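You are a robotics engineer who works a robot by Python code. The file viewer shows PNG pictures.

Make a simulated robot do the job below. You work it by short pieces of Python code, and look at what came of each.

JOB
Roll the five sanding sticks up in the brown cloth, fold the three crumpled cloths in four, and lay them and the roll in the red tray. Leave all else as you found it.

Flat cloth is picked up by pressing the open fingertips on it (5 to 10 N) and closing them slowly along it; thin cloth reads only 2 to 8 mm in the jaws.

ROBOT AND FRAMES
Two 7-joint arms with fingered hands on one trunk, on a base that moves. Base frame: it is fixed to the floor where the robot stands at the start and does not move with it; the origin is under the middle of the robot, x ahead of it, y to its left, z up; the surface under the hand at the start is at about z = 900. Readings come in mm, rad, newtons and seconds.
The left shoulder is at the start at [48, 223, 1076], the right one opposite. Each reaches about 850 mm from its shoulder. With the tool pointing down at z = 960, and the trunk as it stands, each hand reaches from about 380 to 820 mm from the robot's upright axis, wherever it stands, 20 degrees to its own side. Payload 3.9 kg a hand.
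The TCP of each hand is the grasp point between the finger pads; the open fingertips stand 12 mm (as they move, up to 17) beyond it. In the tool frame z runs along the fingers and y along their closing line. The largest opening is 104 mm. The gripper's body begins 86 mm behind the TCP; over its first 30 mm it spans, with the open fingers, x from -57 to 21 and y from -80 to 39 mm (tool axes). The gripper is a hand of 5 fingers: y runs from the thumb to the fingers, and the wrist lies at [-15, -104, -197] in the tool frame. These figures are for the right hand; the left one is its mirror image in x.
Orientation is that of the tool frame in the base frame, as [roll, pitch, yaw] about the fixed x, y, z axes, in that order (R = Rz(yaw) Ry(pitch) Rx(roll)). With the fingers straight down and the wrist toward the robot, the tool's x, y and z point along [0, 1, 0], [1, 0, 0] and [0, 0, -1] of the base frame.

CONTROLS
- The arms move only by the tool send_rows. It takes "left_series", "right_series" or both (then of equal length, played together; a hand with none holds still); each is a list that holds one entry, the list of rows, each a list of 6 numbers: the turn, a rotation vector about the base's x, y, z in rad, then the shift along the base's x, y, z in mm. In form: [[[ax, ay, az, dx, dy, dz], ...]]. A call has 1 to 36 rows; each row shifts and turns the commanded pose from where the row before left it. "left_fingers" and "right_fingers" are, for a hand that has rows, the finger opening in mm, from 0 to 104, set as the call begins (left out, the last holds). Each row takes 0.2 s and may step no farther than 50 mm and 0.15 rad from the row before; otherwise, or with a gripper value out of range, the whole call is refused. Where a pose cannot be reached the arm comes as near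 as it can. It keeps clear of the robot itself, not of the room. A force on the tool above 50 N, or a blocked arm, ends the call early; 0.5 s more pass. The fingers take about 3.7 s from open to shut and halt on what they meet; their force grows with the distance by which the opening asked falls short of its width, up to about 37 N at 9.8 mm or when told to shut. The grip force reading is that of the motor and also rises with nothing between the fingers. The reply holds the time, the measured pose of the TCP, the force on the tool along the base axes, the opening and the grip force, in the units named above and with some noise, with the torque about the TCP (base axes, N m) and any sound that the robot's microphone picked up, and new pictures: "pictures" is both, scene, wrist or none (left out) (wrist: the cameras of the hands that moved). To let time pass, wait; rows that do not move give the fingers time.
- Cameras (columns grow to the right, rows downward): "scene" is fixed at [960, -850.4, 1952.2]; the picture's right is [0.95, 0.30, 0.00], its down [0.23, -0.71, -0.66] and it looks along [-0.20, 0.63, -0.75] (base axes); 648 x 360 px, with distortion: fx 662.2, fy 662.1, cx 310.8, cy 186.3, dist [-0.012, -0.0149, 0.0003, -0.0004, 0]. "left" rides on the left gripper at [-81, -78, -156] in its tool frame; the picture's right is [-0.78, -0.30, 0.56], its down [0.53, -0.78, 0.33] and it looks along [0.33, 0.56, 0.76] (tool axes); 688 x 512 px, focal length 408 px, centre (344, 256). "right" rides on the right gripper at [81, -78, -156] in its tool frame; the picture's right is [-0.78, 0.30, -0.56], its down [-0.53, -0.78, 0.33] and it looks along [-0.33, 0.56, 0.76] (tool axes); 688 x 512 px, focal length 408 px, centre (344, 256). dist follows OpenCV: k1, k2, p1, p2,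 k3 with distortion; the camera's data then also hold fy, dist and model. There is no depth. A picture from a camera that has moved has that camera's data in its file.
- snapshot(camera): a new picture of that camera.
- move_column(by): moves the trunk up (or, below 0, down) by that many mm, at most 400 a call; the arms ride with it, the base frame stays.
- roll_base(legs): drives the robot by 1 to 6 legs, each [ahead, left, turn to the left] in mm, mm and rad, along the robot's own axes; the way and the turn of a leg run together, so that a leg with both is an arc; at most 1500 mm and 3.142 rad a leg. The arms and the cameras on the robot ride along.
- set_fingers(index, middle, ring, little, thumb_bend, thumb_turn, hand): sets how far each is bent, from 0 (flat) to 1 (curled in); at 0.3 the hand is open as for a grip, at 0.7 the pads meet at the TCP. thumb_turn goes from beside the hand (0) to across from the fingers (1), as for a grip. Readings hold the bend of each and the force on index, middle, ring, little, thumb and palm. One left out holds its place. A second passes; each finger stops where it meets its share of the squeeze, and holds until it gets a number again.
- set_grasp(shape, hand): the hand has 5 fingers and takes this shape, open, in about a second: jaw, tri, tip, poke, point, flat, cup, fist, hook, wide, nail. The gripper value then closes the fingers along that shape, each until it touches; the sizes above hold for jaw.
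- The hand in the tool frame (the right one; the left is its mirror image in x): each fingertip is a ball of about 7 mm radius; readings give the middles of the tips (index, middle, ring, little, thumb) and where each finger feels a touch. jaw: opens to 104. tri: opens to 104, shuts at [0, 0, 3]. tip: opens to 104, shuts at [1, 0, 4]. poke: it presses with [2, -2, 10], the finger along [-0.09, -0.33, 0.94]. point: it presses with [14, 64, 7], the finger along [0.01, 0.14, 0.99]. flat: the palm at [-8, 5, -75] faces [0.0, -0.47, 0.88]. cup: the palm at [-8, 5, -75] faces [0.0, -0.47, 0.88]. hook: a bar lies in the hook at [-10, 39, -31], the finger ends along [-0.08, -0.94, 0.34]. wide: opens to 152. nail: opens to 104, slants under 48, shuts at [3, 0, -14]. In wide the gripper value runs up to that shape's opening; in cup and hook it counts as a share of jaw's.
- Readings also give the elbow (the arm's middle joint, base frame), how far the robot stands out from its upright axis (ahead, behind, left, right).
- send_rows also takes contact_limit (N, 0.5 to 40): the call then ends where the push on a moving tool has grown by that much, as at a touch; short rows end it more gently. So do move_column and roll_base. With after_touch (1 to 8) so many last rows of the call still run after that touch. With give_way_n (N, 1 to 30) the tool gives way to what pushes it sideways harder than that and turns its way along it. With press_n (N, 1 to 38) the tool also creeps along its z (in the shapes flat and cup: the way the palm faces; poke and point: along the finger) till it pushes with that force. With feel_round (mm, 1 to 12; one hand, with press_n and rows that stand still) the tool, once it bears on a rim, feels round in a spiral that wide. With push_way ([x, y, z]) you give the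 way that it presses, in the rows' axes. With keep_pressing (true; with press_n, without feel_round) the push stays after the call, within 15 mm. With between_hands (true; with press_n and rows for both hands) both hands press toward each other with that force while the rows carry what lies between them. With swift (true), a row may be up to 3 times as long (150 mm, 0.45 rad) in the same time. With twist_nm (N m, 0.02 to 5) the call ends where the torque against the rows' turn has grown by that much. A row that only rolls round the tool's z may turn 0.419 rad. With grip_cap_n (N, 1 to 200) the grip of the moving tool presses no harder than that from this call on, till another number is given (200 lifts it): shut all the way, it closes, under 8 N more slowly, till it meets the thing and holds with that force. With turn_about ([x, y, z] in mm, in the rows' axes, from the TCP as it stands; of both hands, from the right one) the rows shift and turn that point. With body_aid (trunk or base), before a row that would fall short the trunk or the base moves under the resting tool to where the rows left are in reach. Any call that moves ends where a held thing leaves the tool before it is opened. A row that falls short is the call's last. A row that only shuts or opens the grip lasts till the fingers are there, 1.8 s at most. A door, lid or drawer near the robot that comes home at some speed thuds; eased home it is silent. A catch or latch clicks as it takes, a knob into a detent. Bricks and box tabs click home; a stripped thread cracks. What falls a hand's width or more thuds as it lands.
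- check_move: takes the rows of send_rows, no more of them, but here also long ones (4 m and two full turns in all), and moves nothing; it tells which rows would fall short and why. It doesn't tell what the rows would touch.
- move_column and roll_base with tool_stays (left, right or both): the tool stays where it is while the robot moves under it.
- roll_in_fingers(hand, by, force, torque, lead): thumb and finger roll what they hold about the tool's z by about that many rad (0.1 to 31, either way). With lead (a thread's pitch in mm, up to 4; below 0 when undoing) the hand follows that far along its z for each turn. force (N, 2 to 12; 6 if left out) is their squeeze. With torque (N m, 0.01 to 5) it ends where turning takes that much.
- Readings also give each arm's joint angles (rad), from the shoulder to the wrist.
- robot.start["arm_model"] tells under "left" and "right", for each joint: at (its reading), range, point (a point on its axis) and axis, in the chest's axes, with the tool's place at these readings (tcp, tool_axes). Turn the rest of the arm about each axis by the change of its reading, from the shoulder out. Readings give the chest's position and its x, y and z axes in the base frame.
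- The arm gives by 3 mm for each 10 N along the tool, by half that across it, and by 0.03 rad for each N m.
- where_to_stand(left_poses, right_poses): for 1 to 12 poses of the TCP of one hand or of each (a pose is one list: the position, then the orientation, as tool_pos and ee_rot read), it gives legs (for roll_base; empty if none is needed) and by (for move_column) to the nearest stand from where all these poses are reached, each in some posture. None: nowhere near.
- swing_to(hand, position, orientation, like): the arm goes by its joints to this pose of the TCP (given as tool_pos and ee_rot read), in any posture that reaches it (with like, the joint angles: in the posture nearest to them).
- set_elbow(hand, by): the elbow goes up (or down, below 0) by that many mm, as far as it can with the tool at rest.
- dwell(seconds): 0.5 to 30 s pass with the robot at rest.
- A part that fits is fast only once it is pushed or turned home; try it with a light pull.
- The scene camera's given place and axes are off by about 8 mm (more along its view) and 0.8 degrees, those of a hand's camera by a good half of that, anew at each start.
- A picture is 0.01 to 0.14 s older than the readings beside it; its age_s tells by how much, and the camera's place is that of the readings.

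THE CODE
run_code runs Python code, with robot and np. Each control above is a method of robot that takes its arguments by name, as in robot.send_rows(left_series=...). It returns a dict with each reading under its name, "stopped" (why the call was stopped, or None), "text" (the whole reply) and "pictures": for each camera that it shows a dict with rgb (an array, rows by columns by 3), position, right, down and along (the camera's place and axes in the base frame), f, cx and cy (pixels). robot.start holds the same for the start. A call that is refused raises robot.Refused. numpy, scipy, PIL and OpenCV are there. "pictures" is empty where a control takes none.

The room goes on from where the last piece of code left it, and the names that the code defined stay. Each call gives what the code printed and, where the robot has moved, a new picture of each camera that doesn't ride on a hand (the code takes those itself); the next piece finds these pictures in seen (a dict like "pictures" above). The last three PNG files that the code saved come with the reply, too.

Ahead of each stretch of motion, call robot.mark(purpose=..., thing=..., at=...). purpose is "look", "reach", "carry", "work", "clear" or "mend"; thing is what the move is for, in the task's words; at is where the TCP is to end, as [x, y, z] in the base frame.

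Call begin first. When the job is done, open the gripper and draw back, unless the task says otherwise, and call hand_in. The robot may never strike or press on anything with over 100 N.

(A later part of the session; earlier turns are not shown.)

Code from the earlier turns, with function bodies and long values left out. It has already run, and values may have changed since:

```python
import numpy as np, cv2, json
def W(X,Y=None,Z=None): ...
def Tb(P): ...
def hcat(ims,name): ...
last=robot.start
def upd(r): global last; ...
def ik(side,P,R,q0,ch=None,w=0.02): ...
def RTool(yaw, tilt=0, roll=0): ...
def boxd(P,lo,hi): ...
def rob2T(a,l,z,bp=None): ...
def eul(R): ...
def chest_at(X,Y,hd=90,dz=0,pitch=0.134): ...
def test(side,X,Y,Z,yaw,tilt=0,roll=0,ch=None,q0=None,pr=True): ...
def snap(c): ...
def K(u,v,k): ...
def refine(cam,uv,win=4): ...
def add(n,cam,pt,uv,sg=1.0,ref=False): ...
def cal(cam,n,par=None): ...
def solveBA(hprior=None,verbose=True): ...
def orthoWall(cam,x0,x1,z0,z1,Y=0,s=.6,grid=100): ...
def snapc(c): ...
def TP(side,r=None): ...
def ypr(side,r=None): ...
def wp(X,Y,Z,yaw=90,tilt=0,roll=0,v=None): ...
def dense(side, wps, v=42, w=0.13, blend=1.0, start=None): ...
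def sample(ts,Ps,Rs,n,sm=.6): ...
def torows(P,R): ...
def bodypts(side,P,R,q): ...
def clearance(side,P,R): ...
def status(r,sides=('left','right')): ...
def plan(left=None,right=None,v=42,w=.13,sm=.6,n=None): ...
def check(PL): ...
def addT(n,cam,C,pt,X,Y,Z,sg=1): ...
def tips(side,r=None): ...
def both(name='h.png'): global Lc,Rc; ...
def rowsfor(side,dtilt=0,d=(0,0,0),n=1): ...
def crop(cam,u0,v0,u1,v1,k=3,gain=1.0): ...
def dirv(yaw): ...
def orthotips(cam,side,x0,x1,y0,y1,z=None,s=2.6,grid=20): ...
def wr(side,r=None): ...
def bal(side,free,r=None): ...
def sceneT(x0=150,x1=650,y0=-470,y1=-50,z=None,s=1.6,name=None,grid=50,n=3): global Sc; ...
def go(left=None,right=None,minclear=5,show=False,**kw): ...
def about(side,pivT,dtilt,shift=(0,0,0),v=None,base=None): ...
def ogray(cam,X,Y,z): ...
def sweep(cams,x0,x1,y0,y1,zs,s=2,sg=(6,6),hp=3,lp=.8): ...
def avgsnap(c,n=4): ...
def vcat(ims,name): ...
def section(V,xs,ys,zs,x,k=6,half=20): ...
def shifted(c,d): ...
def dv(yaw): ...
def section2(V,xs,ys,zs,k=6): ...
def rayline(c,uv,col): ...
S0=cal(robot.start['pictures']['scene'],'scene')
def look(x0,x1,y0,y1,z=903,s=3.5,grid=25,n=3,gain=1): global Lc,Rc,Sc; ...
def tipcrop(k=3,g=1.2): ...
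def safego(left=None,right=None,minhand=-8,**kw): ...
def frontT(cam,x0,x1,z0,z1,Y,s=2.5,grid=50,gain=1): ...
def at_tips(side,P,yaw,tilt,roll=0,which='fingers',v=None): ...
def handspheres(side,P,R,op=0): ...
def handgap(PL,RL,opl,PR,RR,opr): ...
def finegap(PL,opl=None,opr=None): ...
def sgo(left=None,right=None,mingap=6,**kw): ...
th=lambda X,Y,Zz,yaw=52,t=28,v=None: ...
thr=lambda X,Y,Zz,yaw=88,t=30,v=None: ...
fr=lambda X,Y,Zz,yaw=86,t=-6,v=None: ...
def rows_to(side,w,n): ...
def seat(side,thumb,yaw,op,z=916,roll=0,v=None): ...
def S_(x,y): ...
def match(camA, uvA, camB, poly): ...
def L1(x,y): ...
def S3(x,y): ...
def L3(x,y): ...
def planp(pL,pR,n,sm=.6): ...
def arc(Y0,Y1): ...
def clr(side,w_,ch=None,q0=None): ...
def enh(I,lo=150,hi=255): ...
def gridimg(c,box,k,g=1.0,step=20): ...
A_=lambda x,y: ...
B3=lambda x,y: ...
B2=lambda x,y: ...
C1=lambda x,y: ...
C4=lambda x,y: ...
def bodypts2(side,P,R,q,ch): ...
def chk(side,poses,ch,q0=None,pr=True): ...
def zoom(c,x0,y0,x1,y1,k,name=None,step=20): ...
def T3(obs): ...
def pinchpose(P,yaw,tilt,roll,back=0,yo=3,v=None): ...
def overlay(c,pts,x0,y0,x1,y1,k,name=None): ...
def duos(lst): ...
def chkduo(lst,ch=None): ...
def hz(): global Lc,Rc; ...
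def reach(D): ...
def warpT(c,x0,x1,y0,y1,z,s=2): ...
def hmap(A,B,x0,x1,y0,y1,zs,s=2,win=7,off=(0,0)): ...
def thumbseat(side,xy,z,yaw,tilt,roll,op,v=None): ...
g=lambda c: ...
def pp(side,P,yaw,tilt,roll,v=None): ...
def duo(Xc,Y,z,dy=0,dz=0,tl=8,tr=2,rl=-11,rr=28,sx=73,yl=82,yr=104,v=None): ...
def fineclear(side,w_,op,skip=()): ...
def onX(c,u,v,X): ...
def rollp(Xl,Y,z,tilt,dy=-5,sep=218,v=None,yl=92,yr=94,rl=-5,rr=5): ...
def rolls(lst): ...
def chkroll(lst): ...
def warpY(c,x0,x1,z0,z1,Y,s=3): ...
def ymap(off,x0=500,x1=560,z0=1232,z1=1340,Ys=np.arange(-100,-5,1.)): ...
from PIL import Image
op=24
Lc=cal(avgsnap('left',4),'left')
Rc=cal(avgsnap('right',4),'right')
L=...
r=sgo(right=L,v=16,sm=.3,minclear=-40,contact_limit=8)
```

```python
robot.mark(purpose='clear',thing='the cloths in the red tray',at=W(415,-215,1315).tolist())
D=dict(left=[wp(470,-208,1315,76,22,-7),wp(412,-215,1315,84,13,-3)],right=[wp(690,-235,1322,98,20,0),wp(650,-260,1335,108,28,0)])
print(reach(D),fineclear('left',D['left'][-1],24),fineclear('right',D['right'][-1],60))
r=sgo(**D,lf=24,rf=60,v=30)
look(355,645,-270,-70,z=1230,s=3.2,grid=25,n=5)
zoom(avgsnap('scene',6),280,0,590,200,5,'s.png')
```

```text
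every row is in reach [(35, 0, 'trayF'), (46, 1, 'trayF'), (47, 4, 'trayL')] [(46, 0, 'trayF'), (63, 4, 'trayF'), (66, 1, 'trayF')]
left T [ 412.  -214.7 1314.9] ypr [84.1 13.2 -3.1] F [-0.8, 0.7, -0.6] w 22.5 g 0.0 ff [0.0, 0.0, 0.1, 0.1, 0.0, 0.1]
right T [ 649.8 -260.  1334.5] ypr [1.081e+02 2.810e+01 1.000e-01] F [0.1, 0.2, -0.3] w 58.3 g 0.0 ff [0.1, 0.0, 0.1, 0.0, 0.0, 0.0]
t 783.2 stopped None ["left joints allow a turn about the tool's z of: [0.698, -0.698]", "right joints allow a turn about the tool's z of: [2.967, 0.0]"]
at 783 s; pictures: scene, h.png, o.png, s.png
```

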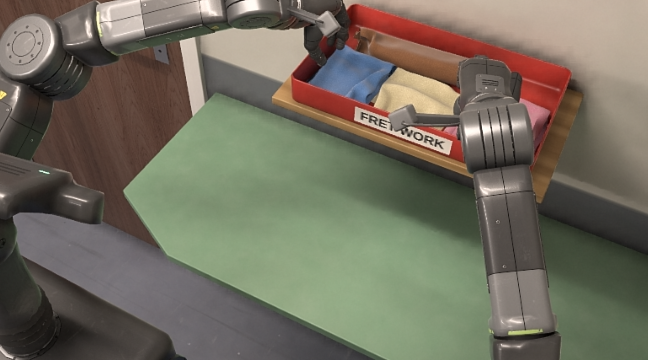

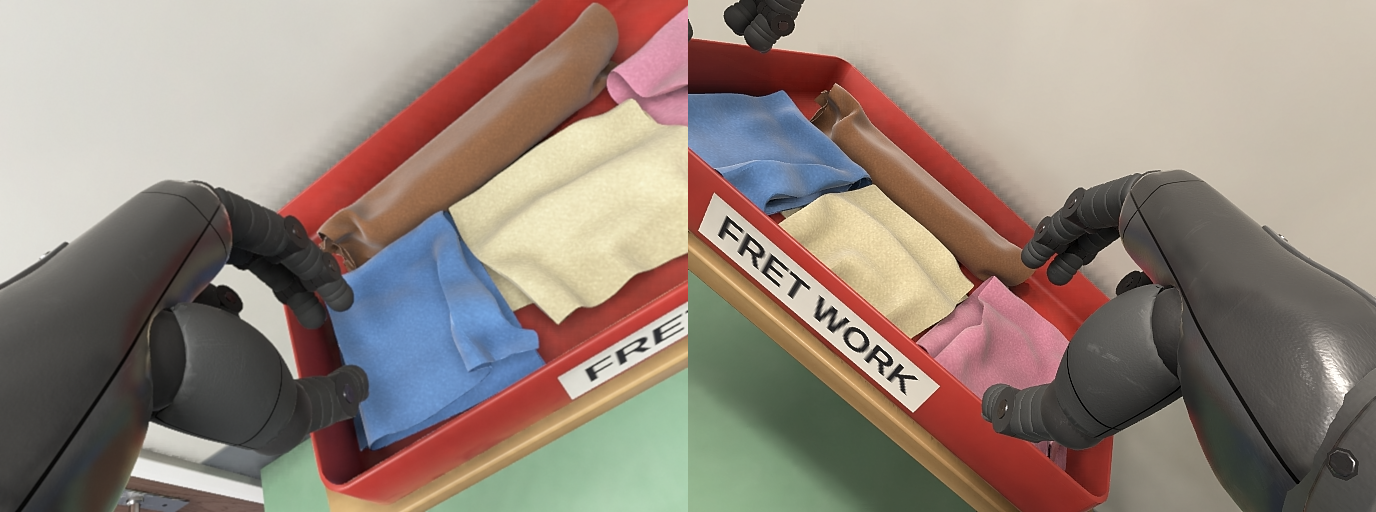

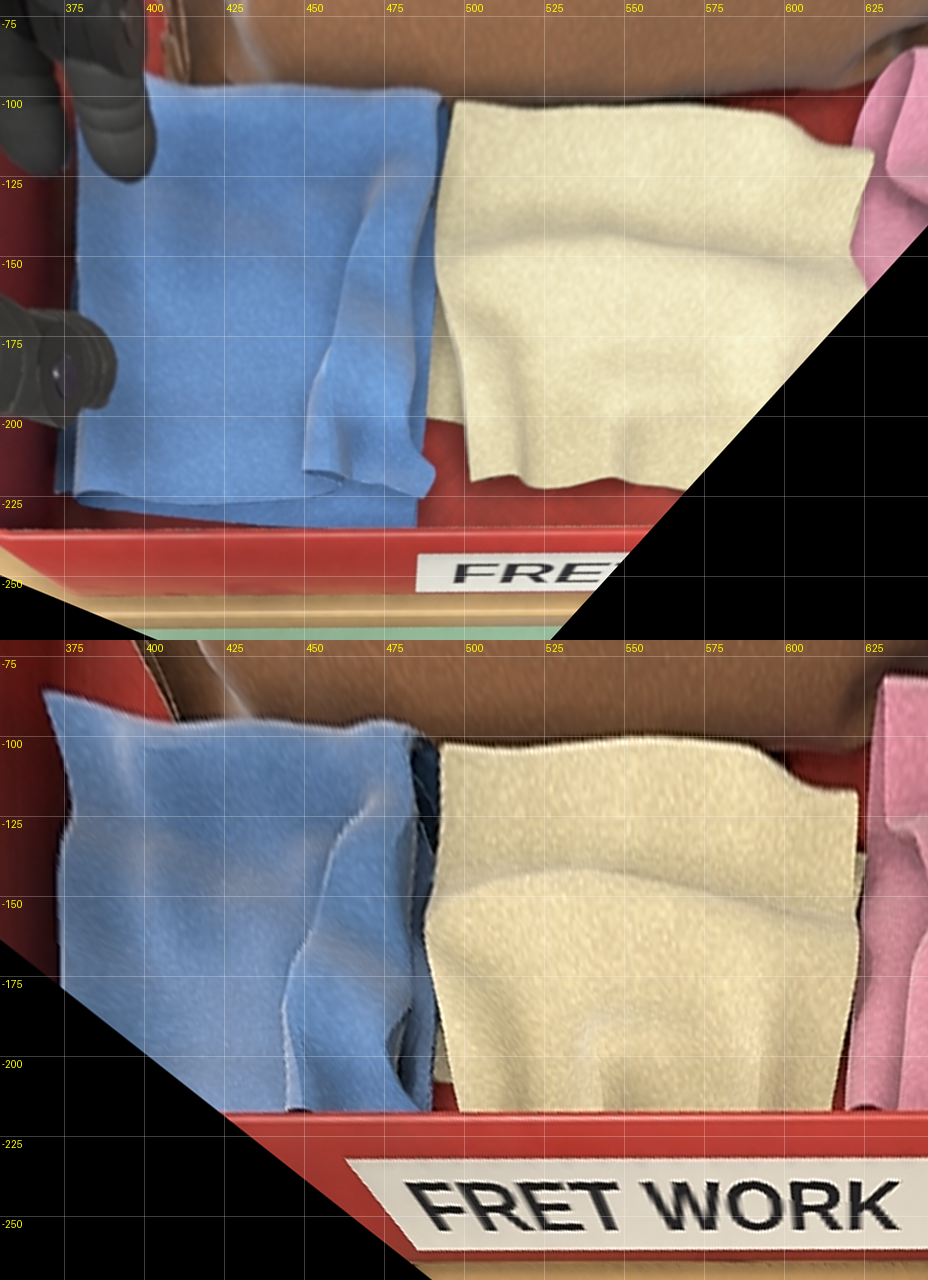

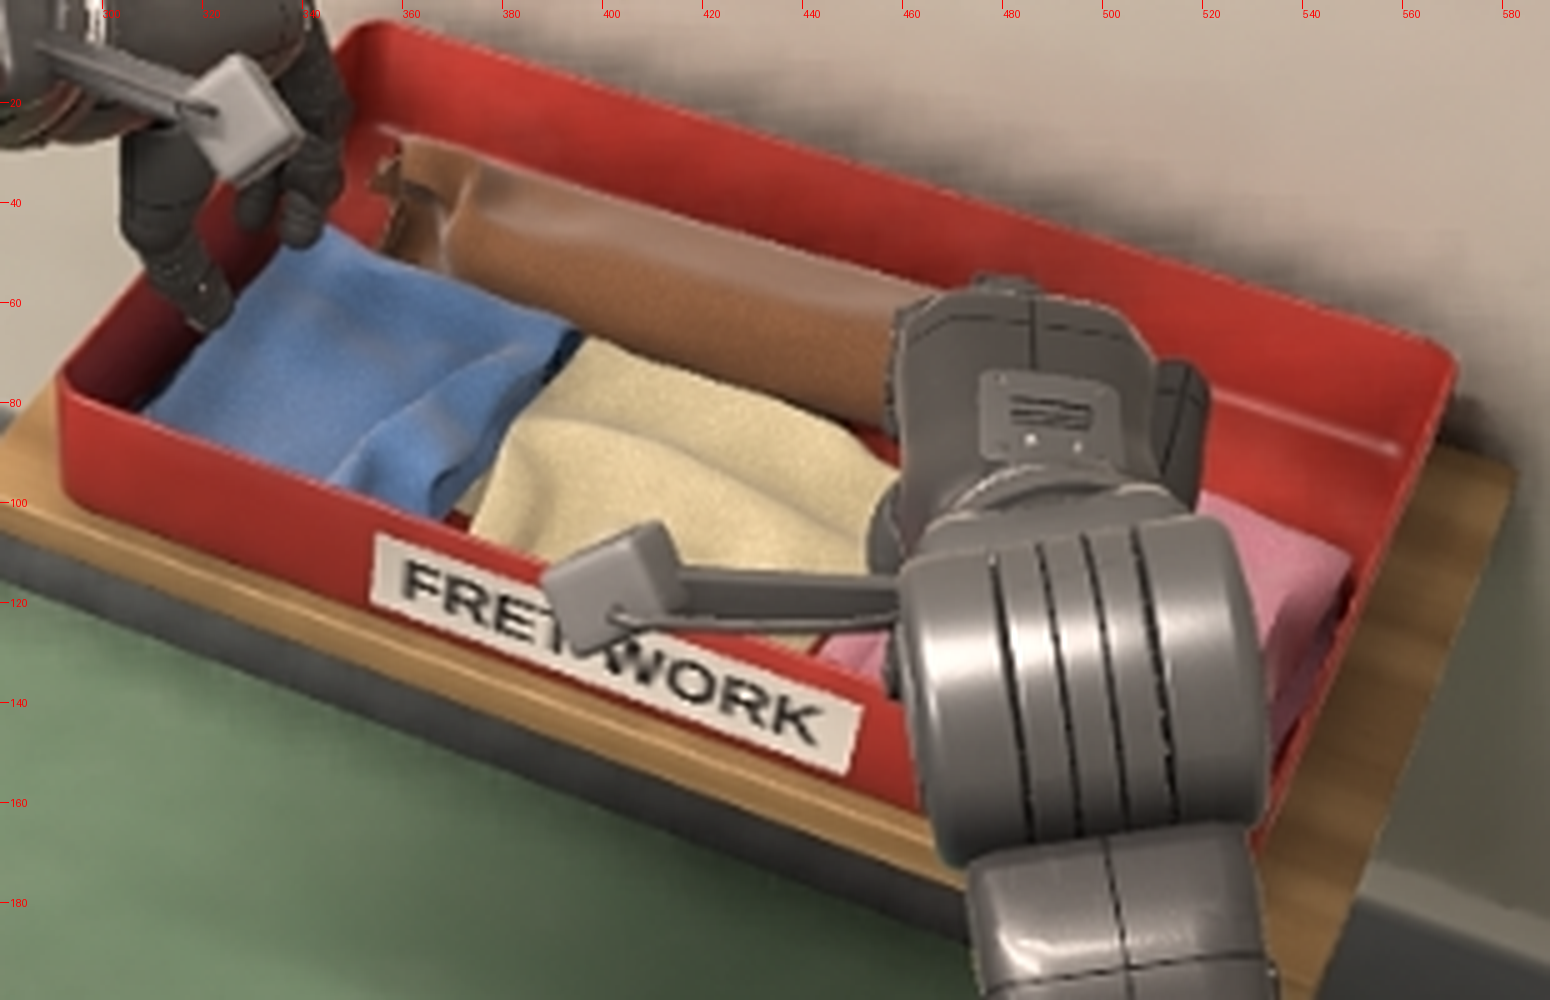

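```python
Lc=cal(avgsnap('left',8),'left'); Rc=cal(avgsnap('right',8),'right')
hcat([zoom(Lc,300,180,410,290,8),zoom(Rc,100,65,210,175,8)],'h.png')
hcat([zoom(Lc,530,0,660,120,7),zoom(Rc,250,200,380,320,7)],'h2.png')
```

```text
at 783 s; pictures: h.png, h2.png
```

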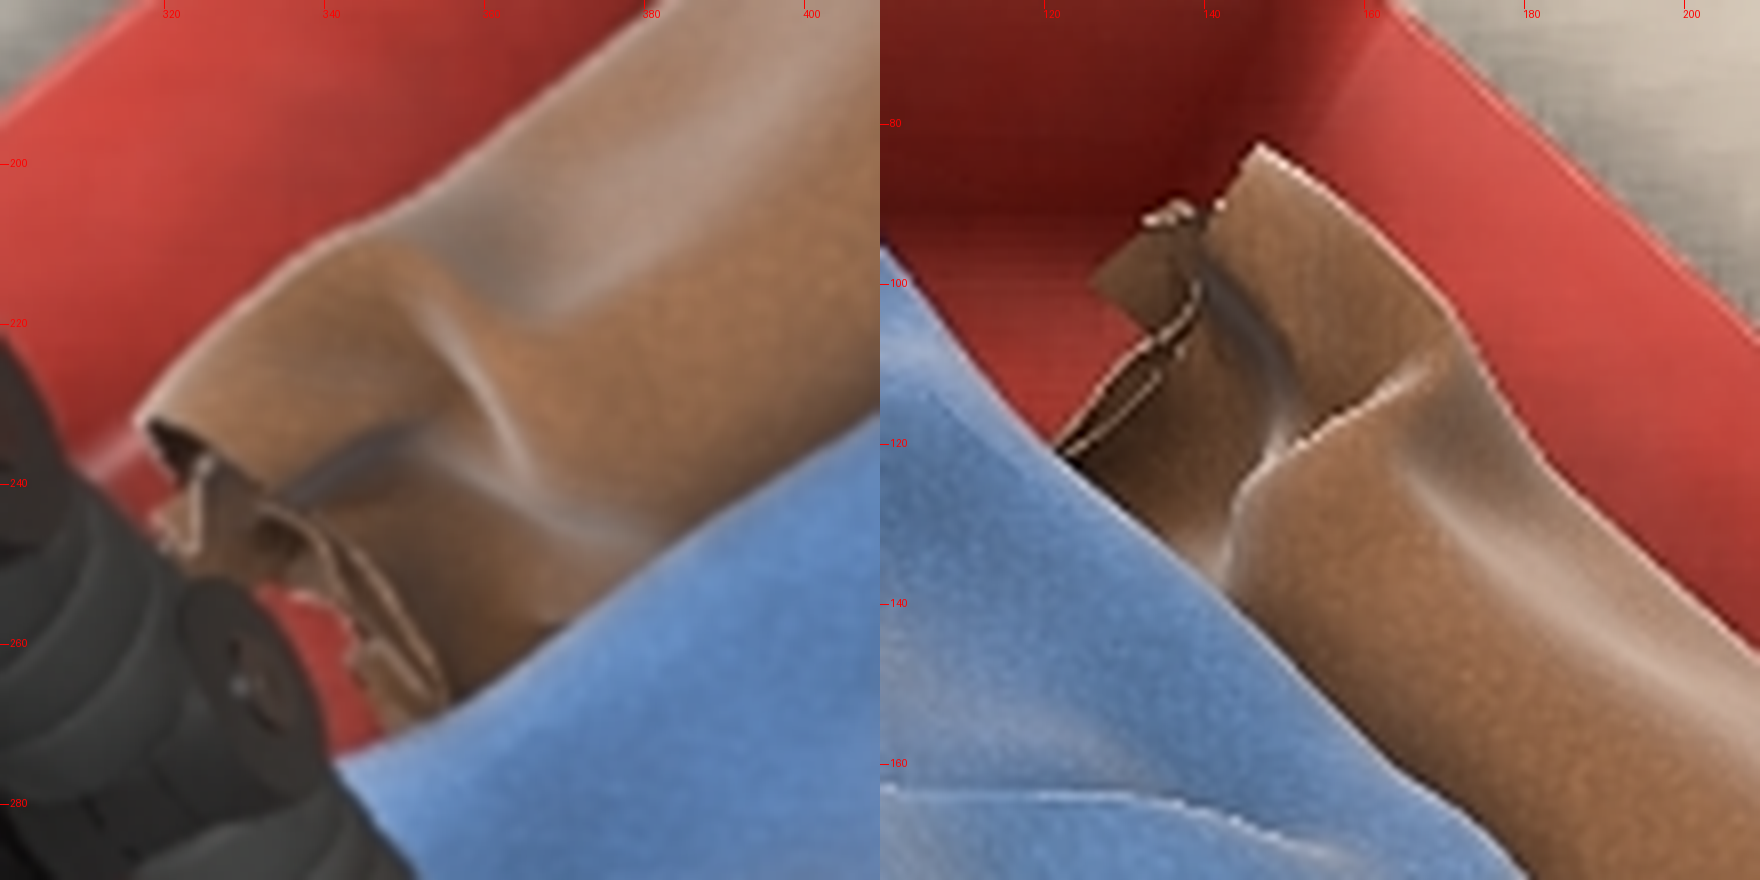

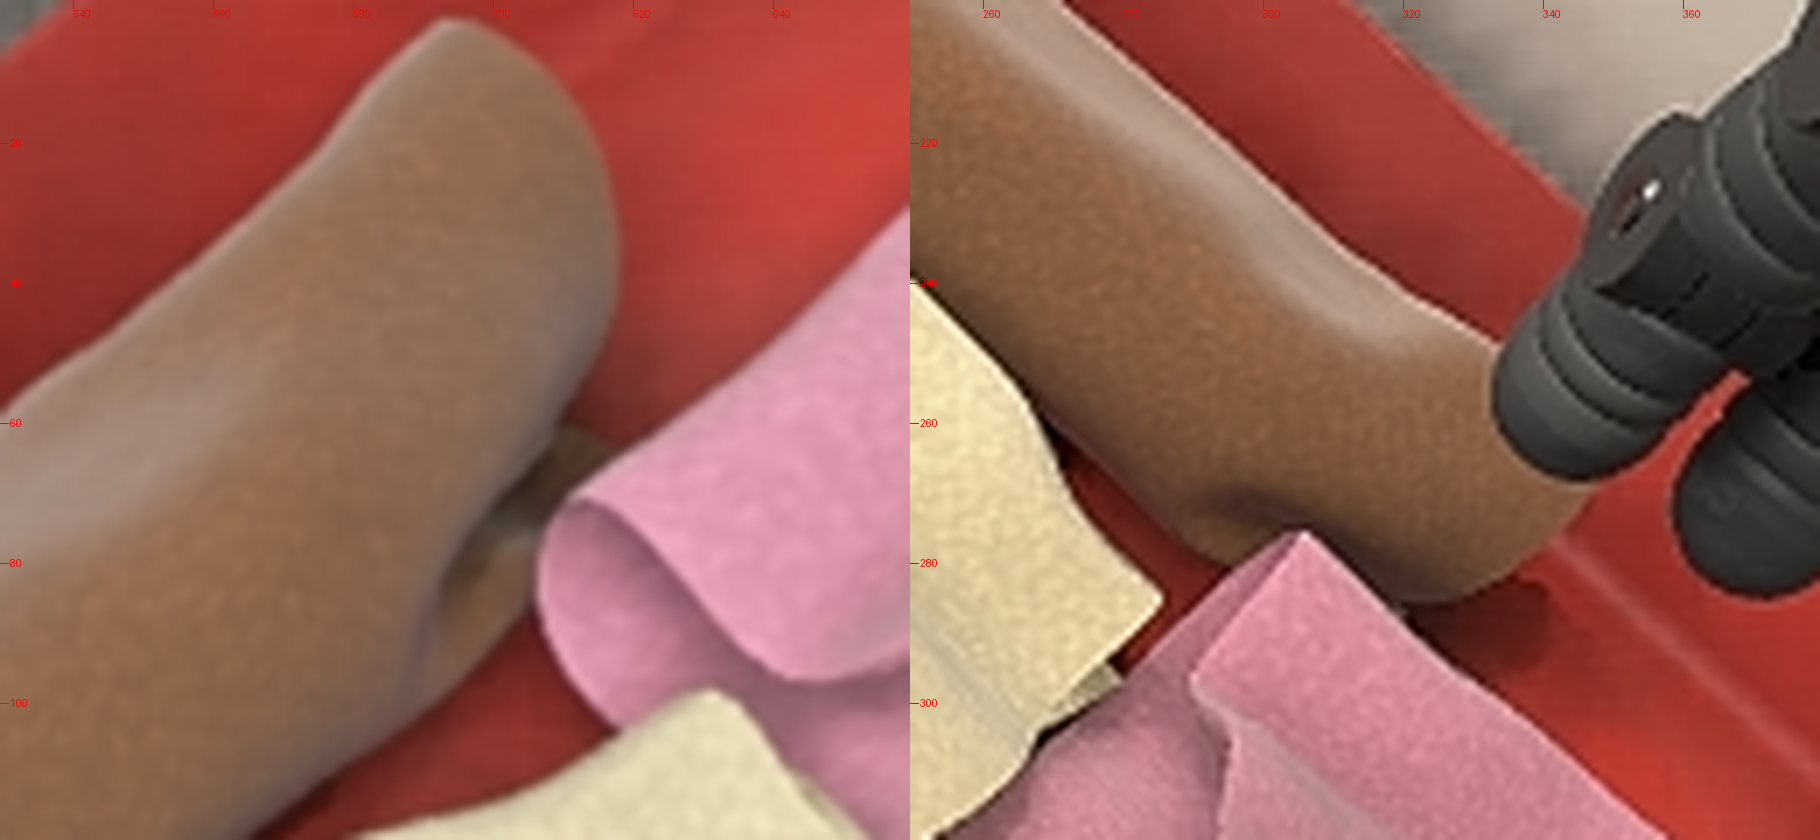

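```python
for D in (dict(left=[wp(370,-280,1330,84,16,-3),wp(270,-365,1320,84,18,0)],right=[wp(600,-310,1340,106,26,0),wp(510,-375,1330,104,22,0)]),
          dict(left=[wp(370,-280,1330,84,16,-3),wp(250,-350,1320,84,18,0)],right=[wp(590,-300,1340,104,24,0),wp(470,-360,1330,98,18,0)])):
    print(reach(D),finegap(plan(D['left'],D['right']),104,104))
    go(**D,dry=True)
print(Tb(np.array(last['right_elbow'])),Tb(np.array(last['left_elbow'])))
```

```text
every row is in reach (84.5, (np.int64(14), np.int64(14)), 8)
left rows 8 near {} ikerr 0.0 q [ 2.27  0.6  -1.45  1.96 -1.77  1.54 -1.86]
right rows 8 near {} ikerr 0.0 q [ 2.17  0.97 -1.29  2.08 -1.72  1.44 -2.2 ]
hands apart (65, 'cam', 'cam', 6)
every row is in reach
left fingertips at the last pose, as now bent (base frame): [[583.0, -144.0, 1322.0], [566.0, -139.0, 1322.0], [538.0, -176.0, 1371.0], [526.0, -175.0, 1377.0], [564.0, -178.0, 1311.0]]
right fingertips at the last pose, as now bent (base frame): [[792.0, -179.0, 1340.0], [810.0, -178.0, 1340.0], [830.0, -240.0, 1378.0], [841.0, -243.0, 1385.0], [805.0, -249.0, 1313.0]]
every row is in reach (46.8, (np.int64(14), np.int64(14)), 8)
left rows 8 near {} ikerr 0.0 q [ 2.26  0.65 -1.46  1.94 -1.78  1.51 -1.93]
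right rows 8 near {} ikerr 0.0 q [ 2.21  0.77 -1.35  1.98 -1.76  1.55 -2.05]
hands apart (27, 'cam', 'cam', 6)
every row is in reach
left fingertips at the last pose, as now bent (base frame): [[567.0, -126.0, 1322.0], [549.0, -121.0, 1322.0], [522.0, -157.0, 1371.0], [509.0, -156.0, 1377.0], [547.0, -159.0, 1311.0]]
right fingertips at the last pose, as now bent (base frame): [[760.0, -155.0, 1338.0], [778.0, -156.0, 1338.0], [791.0, -217.0, 1380.0], [802.0, -221.0, 1387.0], [765.0, -227.0, 1315.0]]
[ 850.21613188 -639.10570259 1282.        ] [ 119.50563681 -501.59144009 1385.        ]
at 783 s; pictures: scene
```

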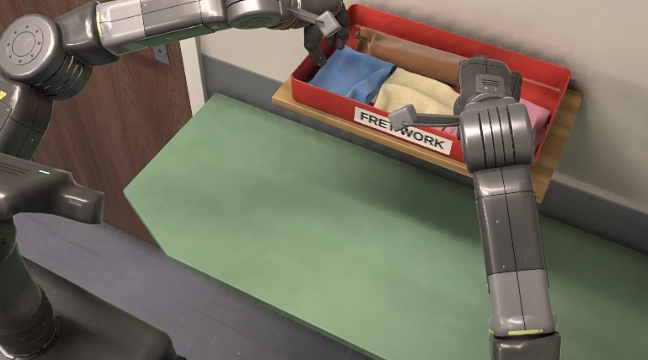

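```python
D=dict(left=[wp(360,-290,1328,84,17,-3),wp(285,-375,1290,84,24,0),wp(255,-395,1220,84,30,0)],right=[wp(605,-325,1338,106,28,0),wp(545,-385,1295,104,29,0),wp(530,-400,1220,102,32,0)])
print(reach(D),finegap(plan(D['left'],D['right']),104,104))
for s in D: print([fineclear(s,w_,104)[0] for w_ in D[s]])
go(**D,dry=True)
```

```text
right hand would fall short: row 9 (row 9: joint 4 at its end (1 is at the shoulder); short by 3.0 mm and 0.0 rad; the last pose is in reach with the trunk moved by -50.0 mm; with body_aid the robot looks for a place from which th (107.5, (np.int64(14), np.int64(14)), 6)
[(54, 4, 'trayL'), (86, 4, 'trayF'), (103, 5, 'shelf')]
[(76, 4, 'trayF'), (75, 4, 'trayF'), (77, 4, 'trayF')]
left rows 10 near {} ikerr 0.0 q [ 2.15  0.71 -1.59  2.44 -2.19  1.55 -1.47]
right rows 10 near {'wallbox': (39, 'elbow', 10)} ikerr 10.6 q [ 1.95  1.24 -1.37  2.5  -2.11  1.25 -1.96]
hands apart (87, 'cam', 'cam', 5)
right hand would fall short: row 9 (row 9: joint 4 at its end (1 is at the shoulder); short by 3.0 mm and 0.0 rad; the last pose is in reach with the trunk moved by -50.0 mm; with body_aid the robot looks for a place from which the rows are in reach)
left fingertips at the last pose, as now bent (base frame): [[563.0, -172.0, 1226.0], [546.0, -167.0, 1226.0], [515.0, -212.0, 1265.0], [503.0, -212.0, 1270.0], [544.0, -202.0, 1208.0]]
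right fingertips at the last pose, as now bent (base frame): [[809.0, -209.0, 1236.0], [827.0, -209.0, 1236.0], [844.0, -277.0, 1263.0], [856.0, -281.0, 1268.0], [
at 783 s; pictures: scene
```

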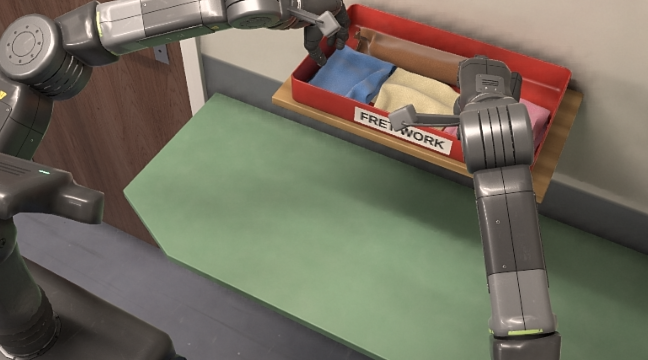

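```python
D=dict(left=[wp(340,-295,1326,84,14,-3),wp(200,-375,1275,84,15,0)],right=[wp(575,-325,1336,106,24,0),wp(450,-390,1275,104,16,0)])
print(reach(D),finegap(plan(D['left'],D['right']),104,104))
for s in D: print([fineclear(s,w_,104)[0] for w_ in D[s]])
go(**D,dry=True)
PL=plan(D['left'],D['right'])
for s in PL:
    c,e,q,B=clearance(s,*PL[s]); print(s,c,e,[B[-1][k][0].round() for k in B[-1] if 'elbow' in k])
```

```text
every row is in reach (90.3, (np.int64(14), np.int64(14)), 9)
[(51, 4, 'trayF'), (144, 5, 'shelf')]
[(70, 4, 'trayF'), (64, 4, 'trayF')]
left rows 9 near {} ikerr 0.0 q [ 2.21  0.84 -1.46  2.12 -1.76  1.5  -1.94]
right rows 9 near {} ikerr 0.0 q [ 2.14  0.81 -1.35  2.16 -1.75  1.48 -1.98]
hands apart (70, 'cam', 'cam', 7)
every row is in reach
left fingertips at the last pose, as now bent (base frame): [[513.0, -141.0, 1276.0], [496.0, -136.0, 1276.0], [469.0, -170.0, 1328.0], [457.0, -169.0, 1333.0], [493.0, -175.0, 1267.0]]
right fingertips at the last pose, as now bent (base frame): [[731.0, -182.0, 1281.0], [749.0, -181.0, 1281.0], [768.0, -238.0, 1326.0], [779.0, -240.0, 1332.0], [744.0, -254.0, 1262.0]]
left {} 0.0 [array([-114., -593., 1354.])]
right {} 0.0 [array([ 788., -576., 1344.])]
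at 783 s; pictures: scene
```

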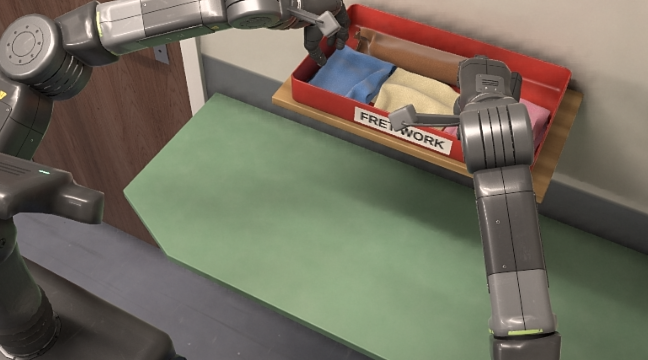

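```python
robot.mark(purpose='clear',thing='the red tray',at=W(450,-390,1275).tolist())
r=sgo(**D,lf=104,rf=104,v=30,hold=3)
Sc=avgsnap('scene',6)
a=Image.fromarray(np.clip(S0['rgb'],0,255).astype('uint8')); b=Image.fromarray(np.clip(Sc['rgb'],0,255).astype('uint8'))
vcat([a.resize((1296,720),Image.LANCZOS),b.resize((1296,720),Image.LANCZOS)],'cmp.png')
zoom(Sc,270,0,595,210,5,'s.png')
both()
```

```text
left T [ 200.8 -375.  1275.6] ypr [84.2 14.7  0.1] F [-1.2, 0.5, -1.0] w 103.0 g 0.1 ff [0.1, 0.0, 0.0, 0.0, 0.0, 0.0]
right T [ 450.9 -389.5 1275.5] ypr [ 1.042e+02  1.580e+01 -1.000e-01] F [0.5, -0.1, 0.0] w 97.6 g 0.1 ff [0.1, 0.1, 0.0, 0.1, 0.0, 0.1]
t 787.1 stopped None ["left joints allow a turn about the tool's z of: [0.698, -5.411]", "right joints allow a turn about the tool's z of: [5.411, -0.698]"]
at 792 s; pictures: scene, cmp.png, s.png, h.png
```

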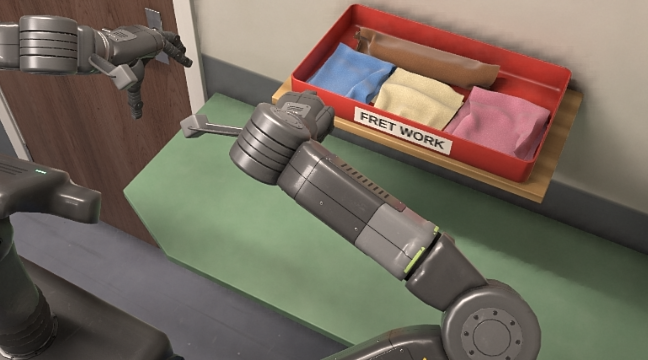

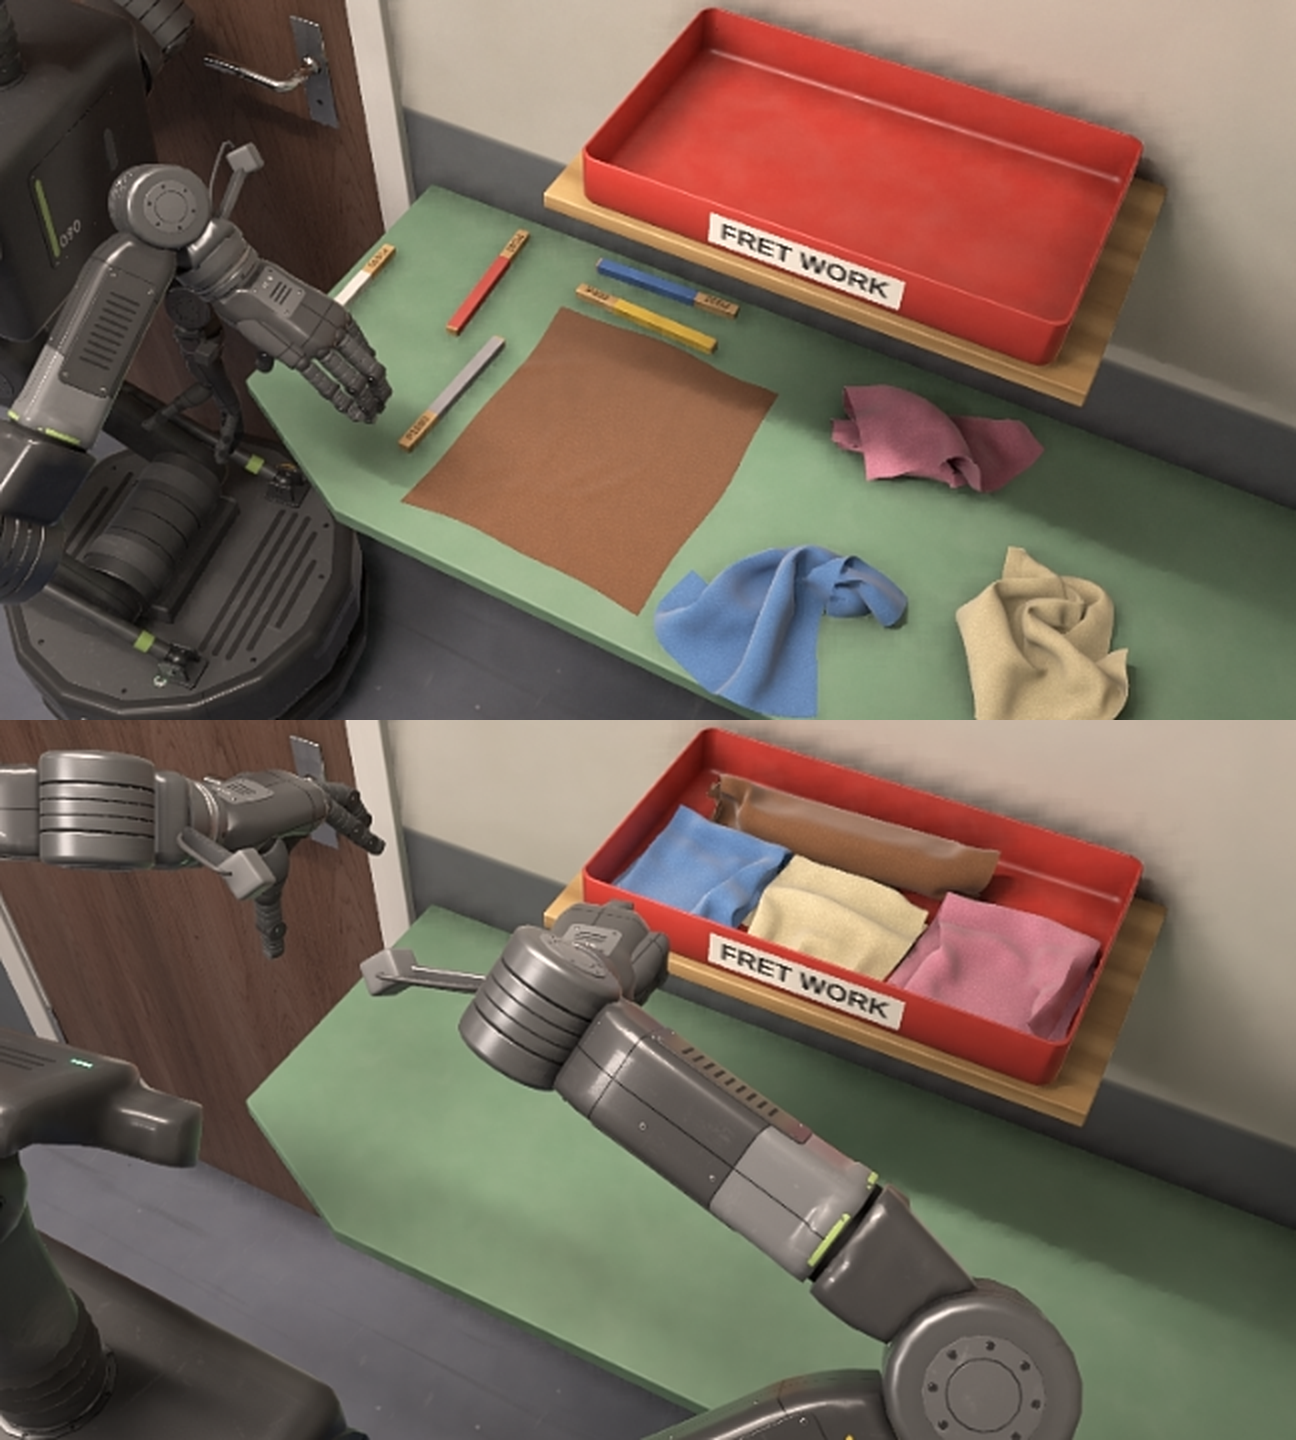

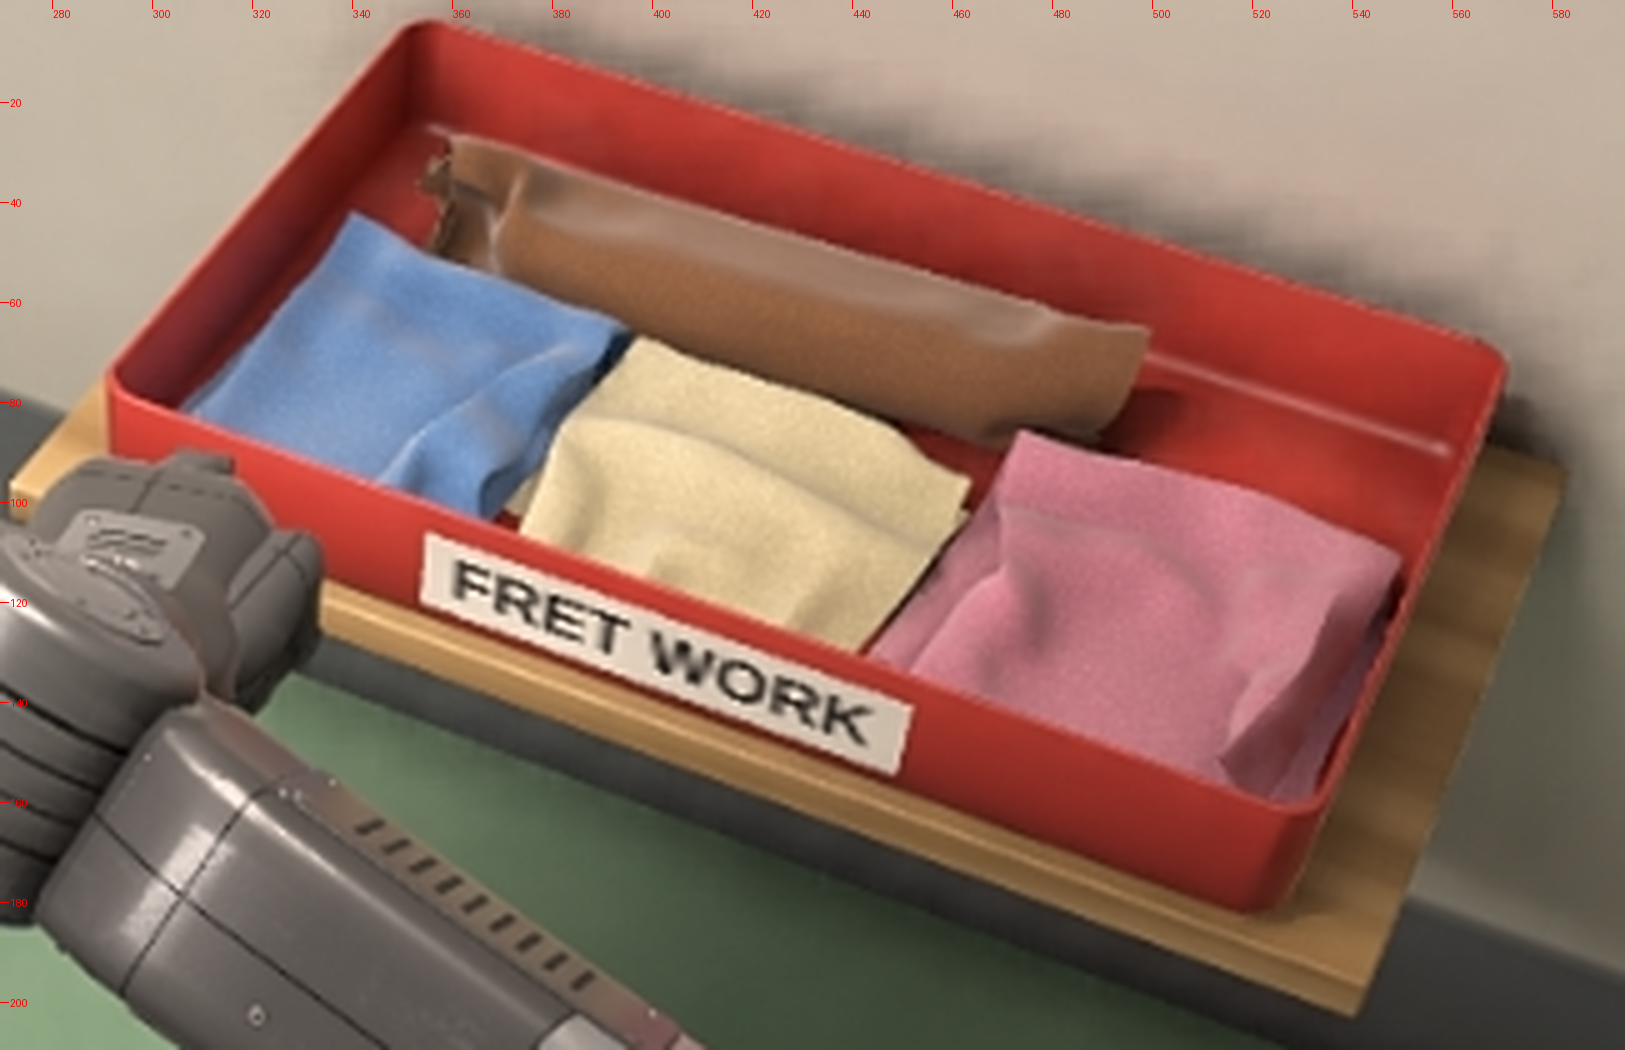

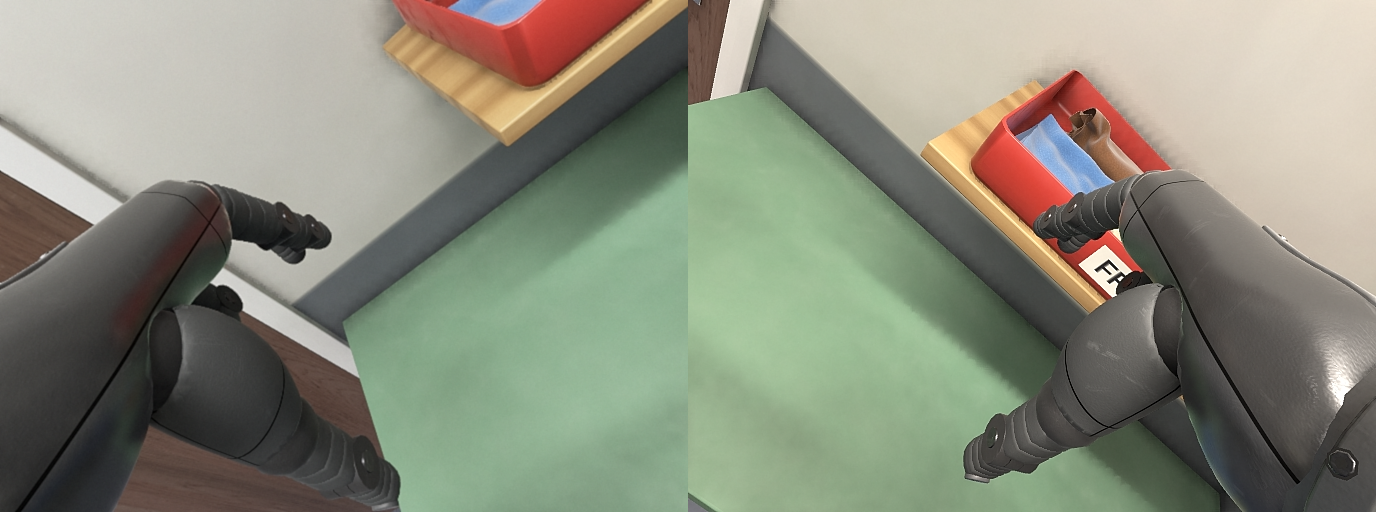

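```python
Sc=avgsnap('scene',10)
zoom(Sc,440,75,575,175,10,'s.png')
# rays of the earlier hand pictures, rebuilt from their poses and the ortho points
CR=W(716.5,-200.2,1305.3)+RTool(93,12.1,-.4)@np.array([81,-78,-156.]); CL=W(545,-194.2,1308.6)+RTool(60.2,31.9,-15.1)@np.array([-81,-78,-156.])
def meet(rays):
    A=np.zeros((3,3)); b=np.zeros(3)
    for c,p in rays:
        d=(p-c)/np.linalg.norm(p-c); M=np.eye(3)-np.outer(d,d); A+=M; b+=M@c
    return Tb(np.linalg.solve(A,b)).round(1)
print('top corner',meet([(CR,W(739,-215,1228)),(CL,W(756,-203,1228))]))
print('bottom corner',meet([(CR,W(759,-224,1228)),(CL,W(757,-218,1228))]))
print('far left fold',meet([(CR,W(627,-87,1228)),(CL,W(645,-76,1228))]))
print('edge middle',meet([(CR,W(754,-160,1228)),(CL,W(775,-150,1228))]))
```

```text
top corner [ 729.7 -220.9 1246.9]
bottom corner [ 759.2 -220.2 1226.5]
far left fold [ 628.1 -108.7 1249.3]
edge middle [ 742.3 -174.6 1249.8]
at 797 s; pictures: s.png
```

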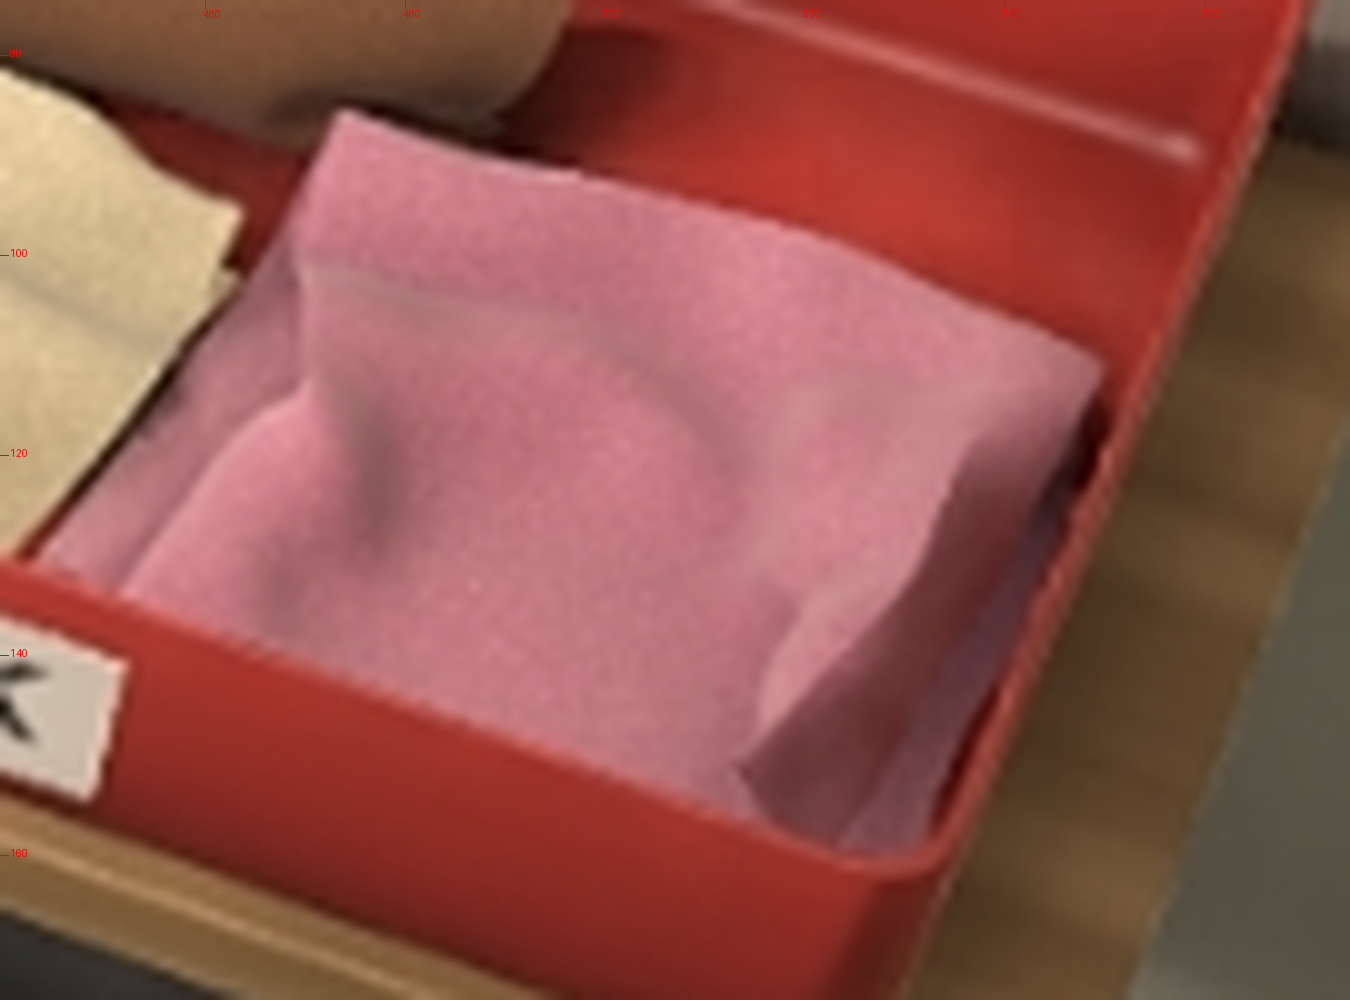

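Request:
hand_in()

```text
Handed in.
```

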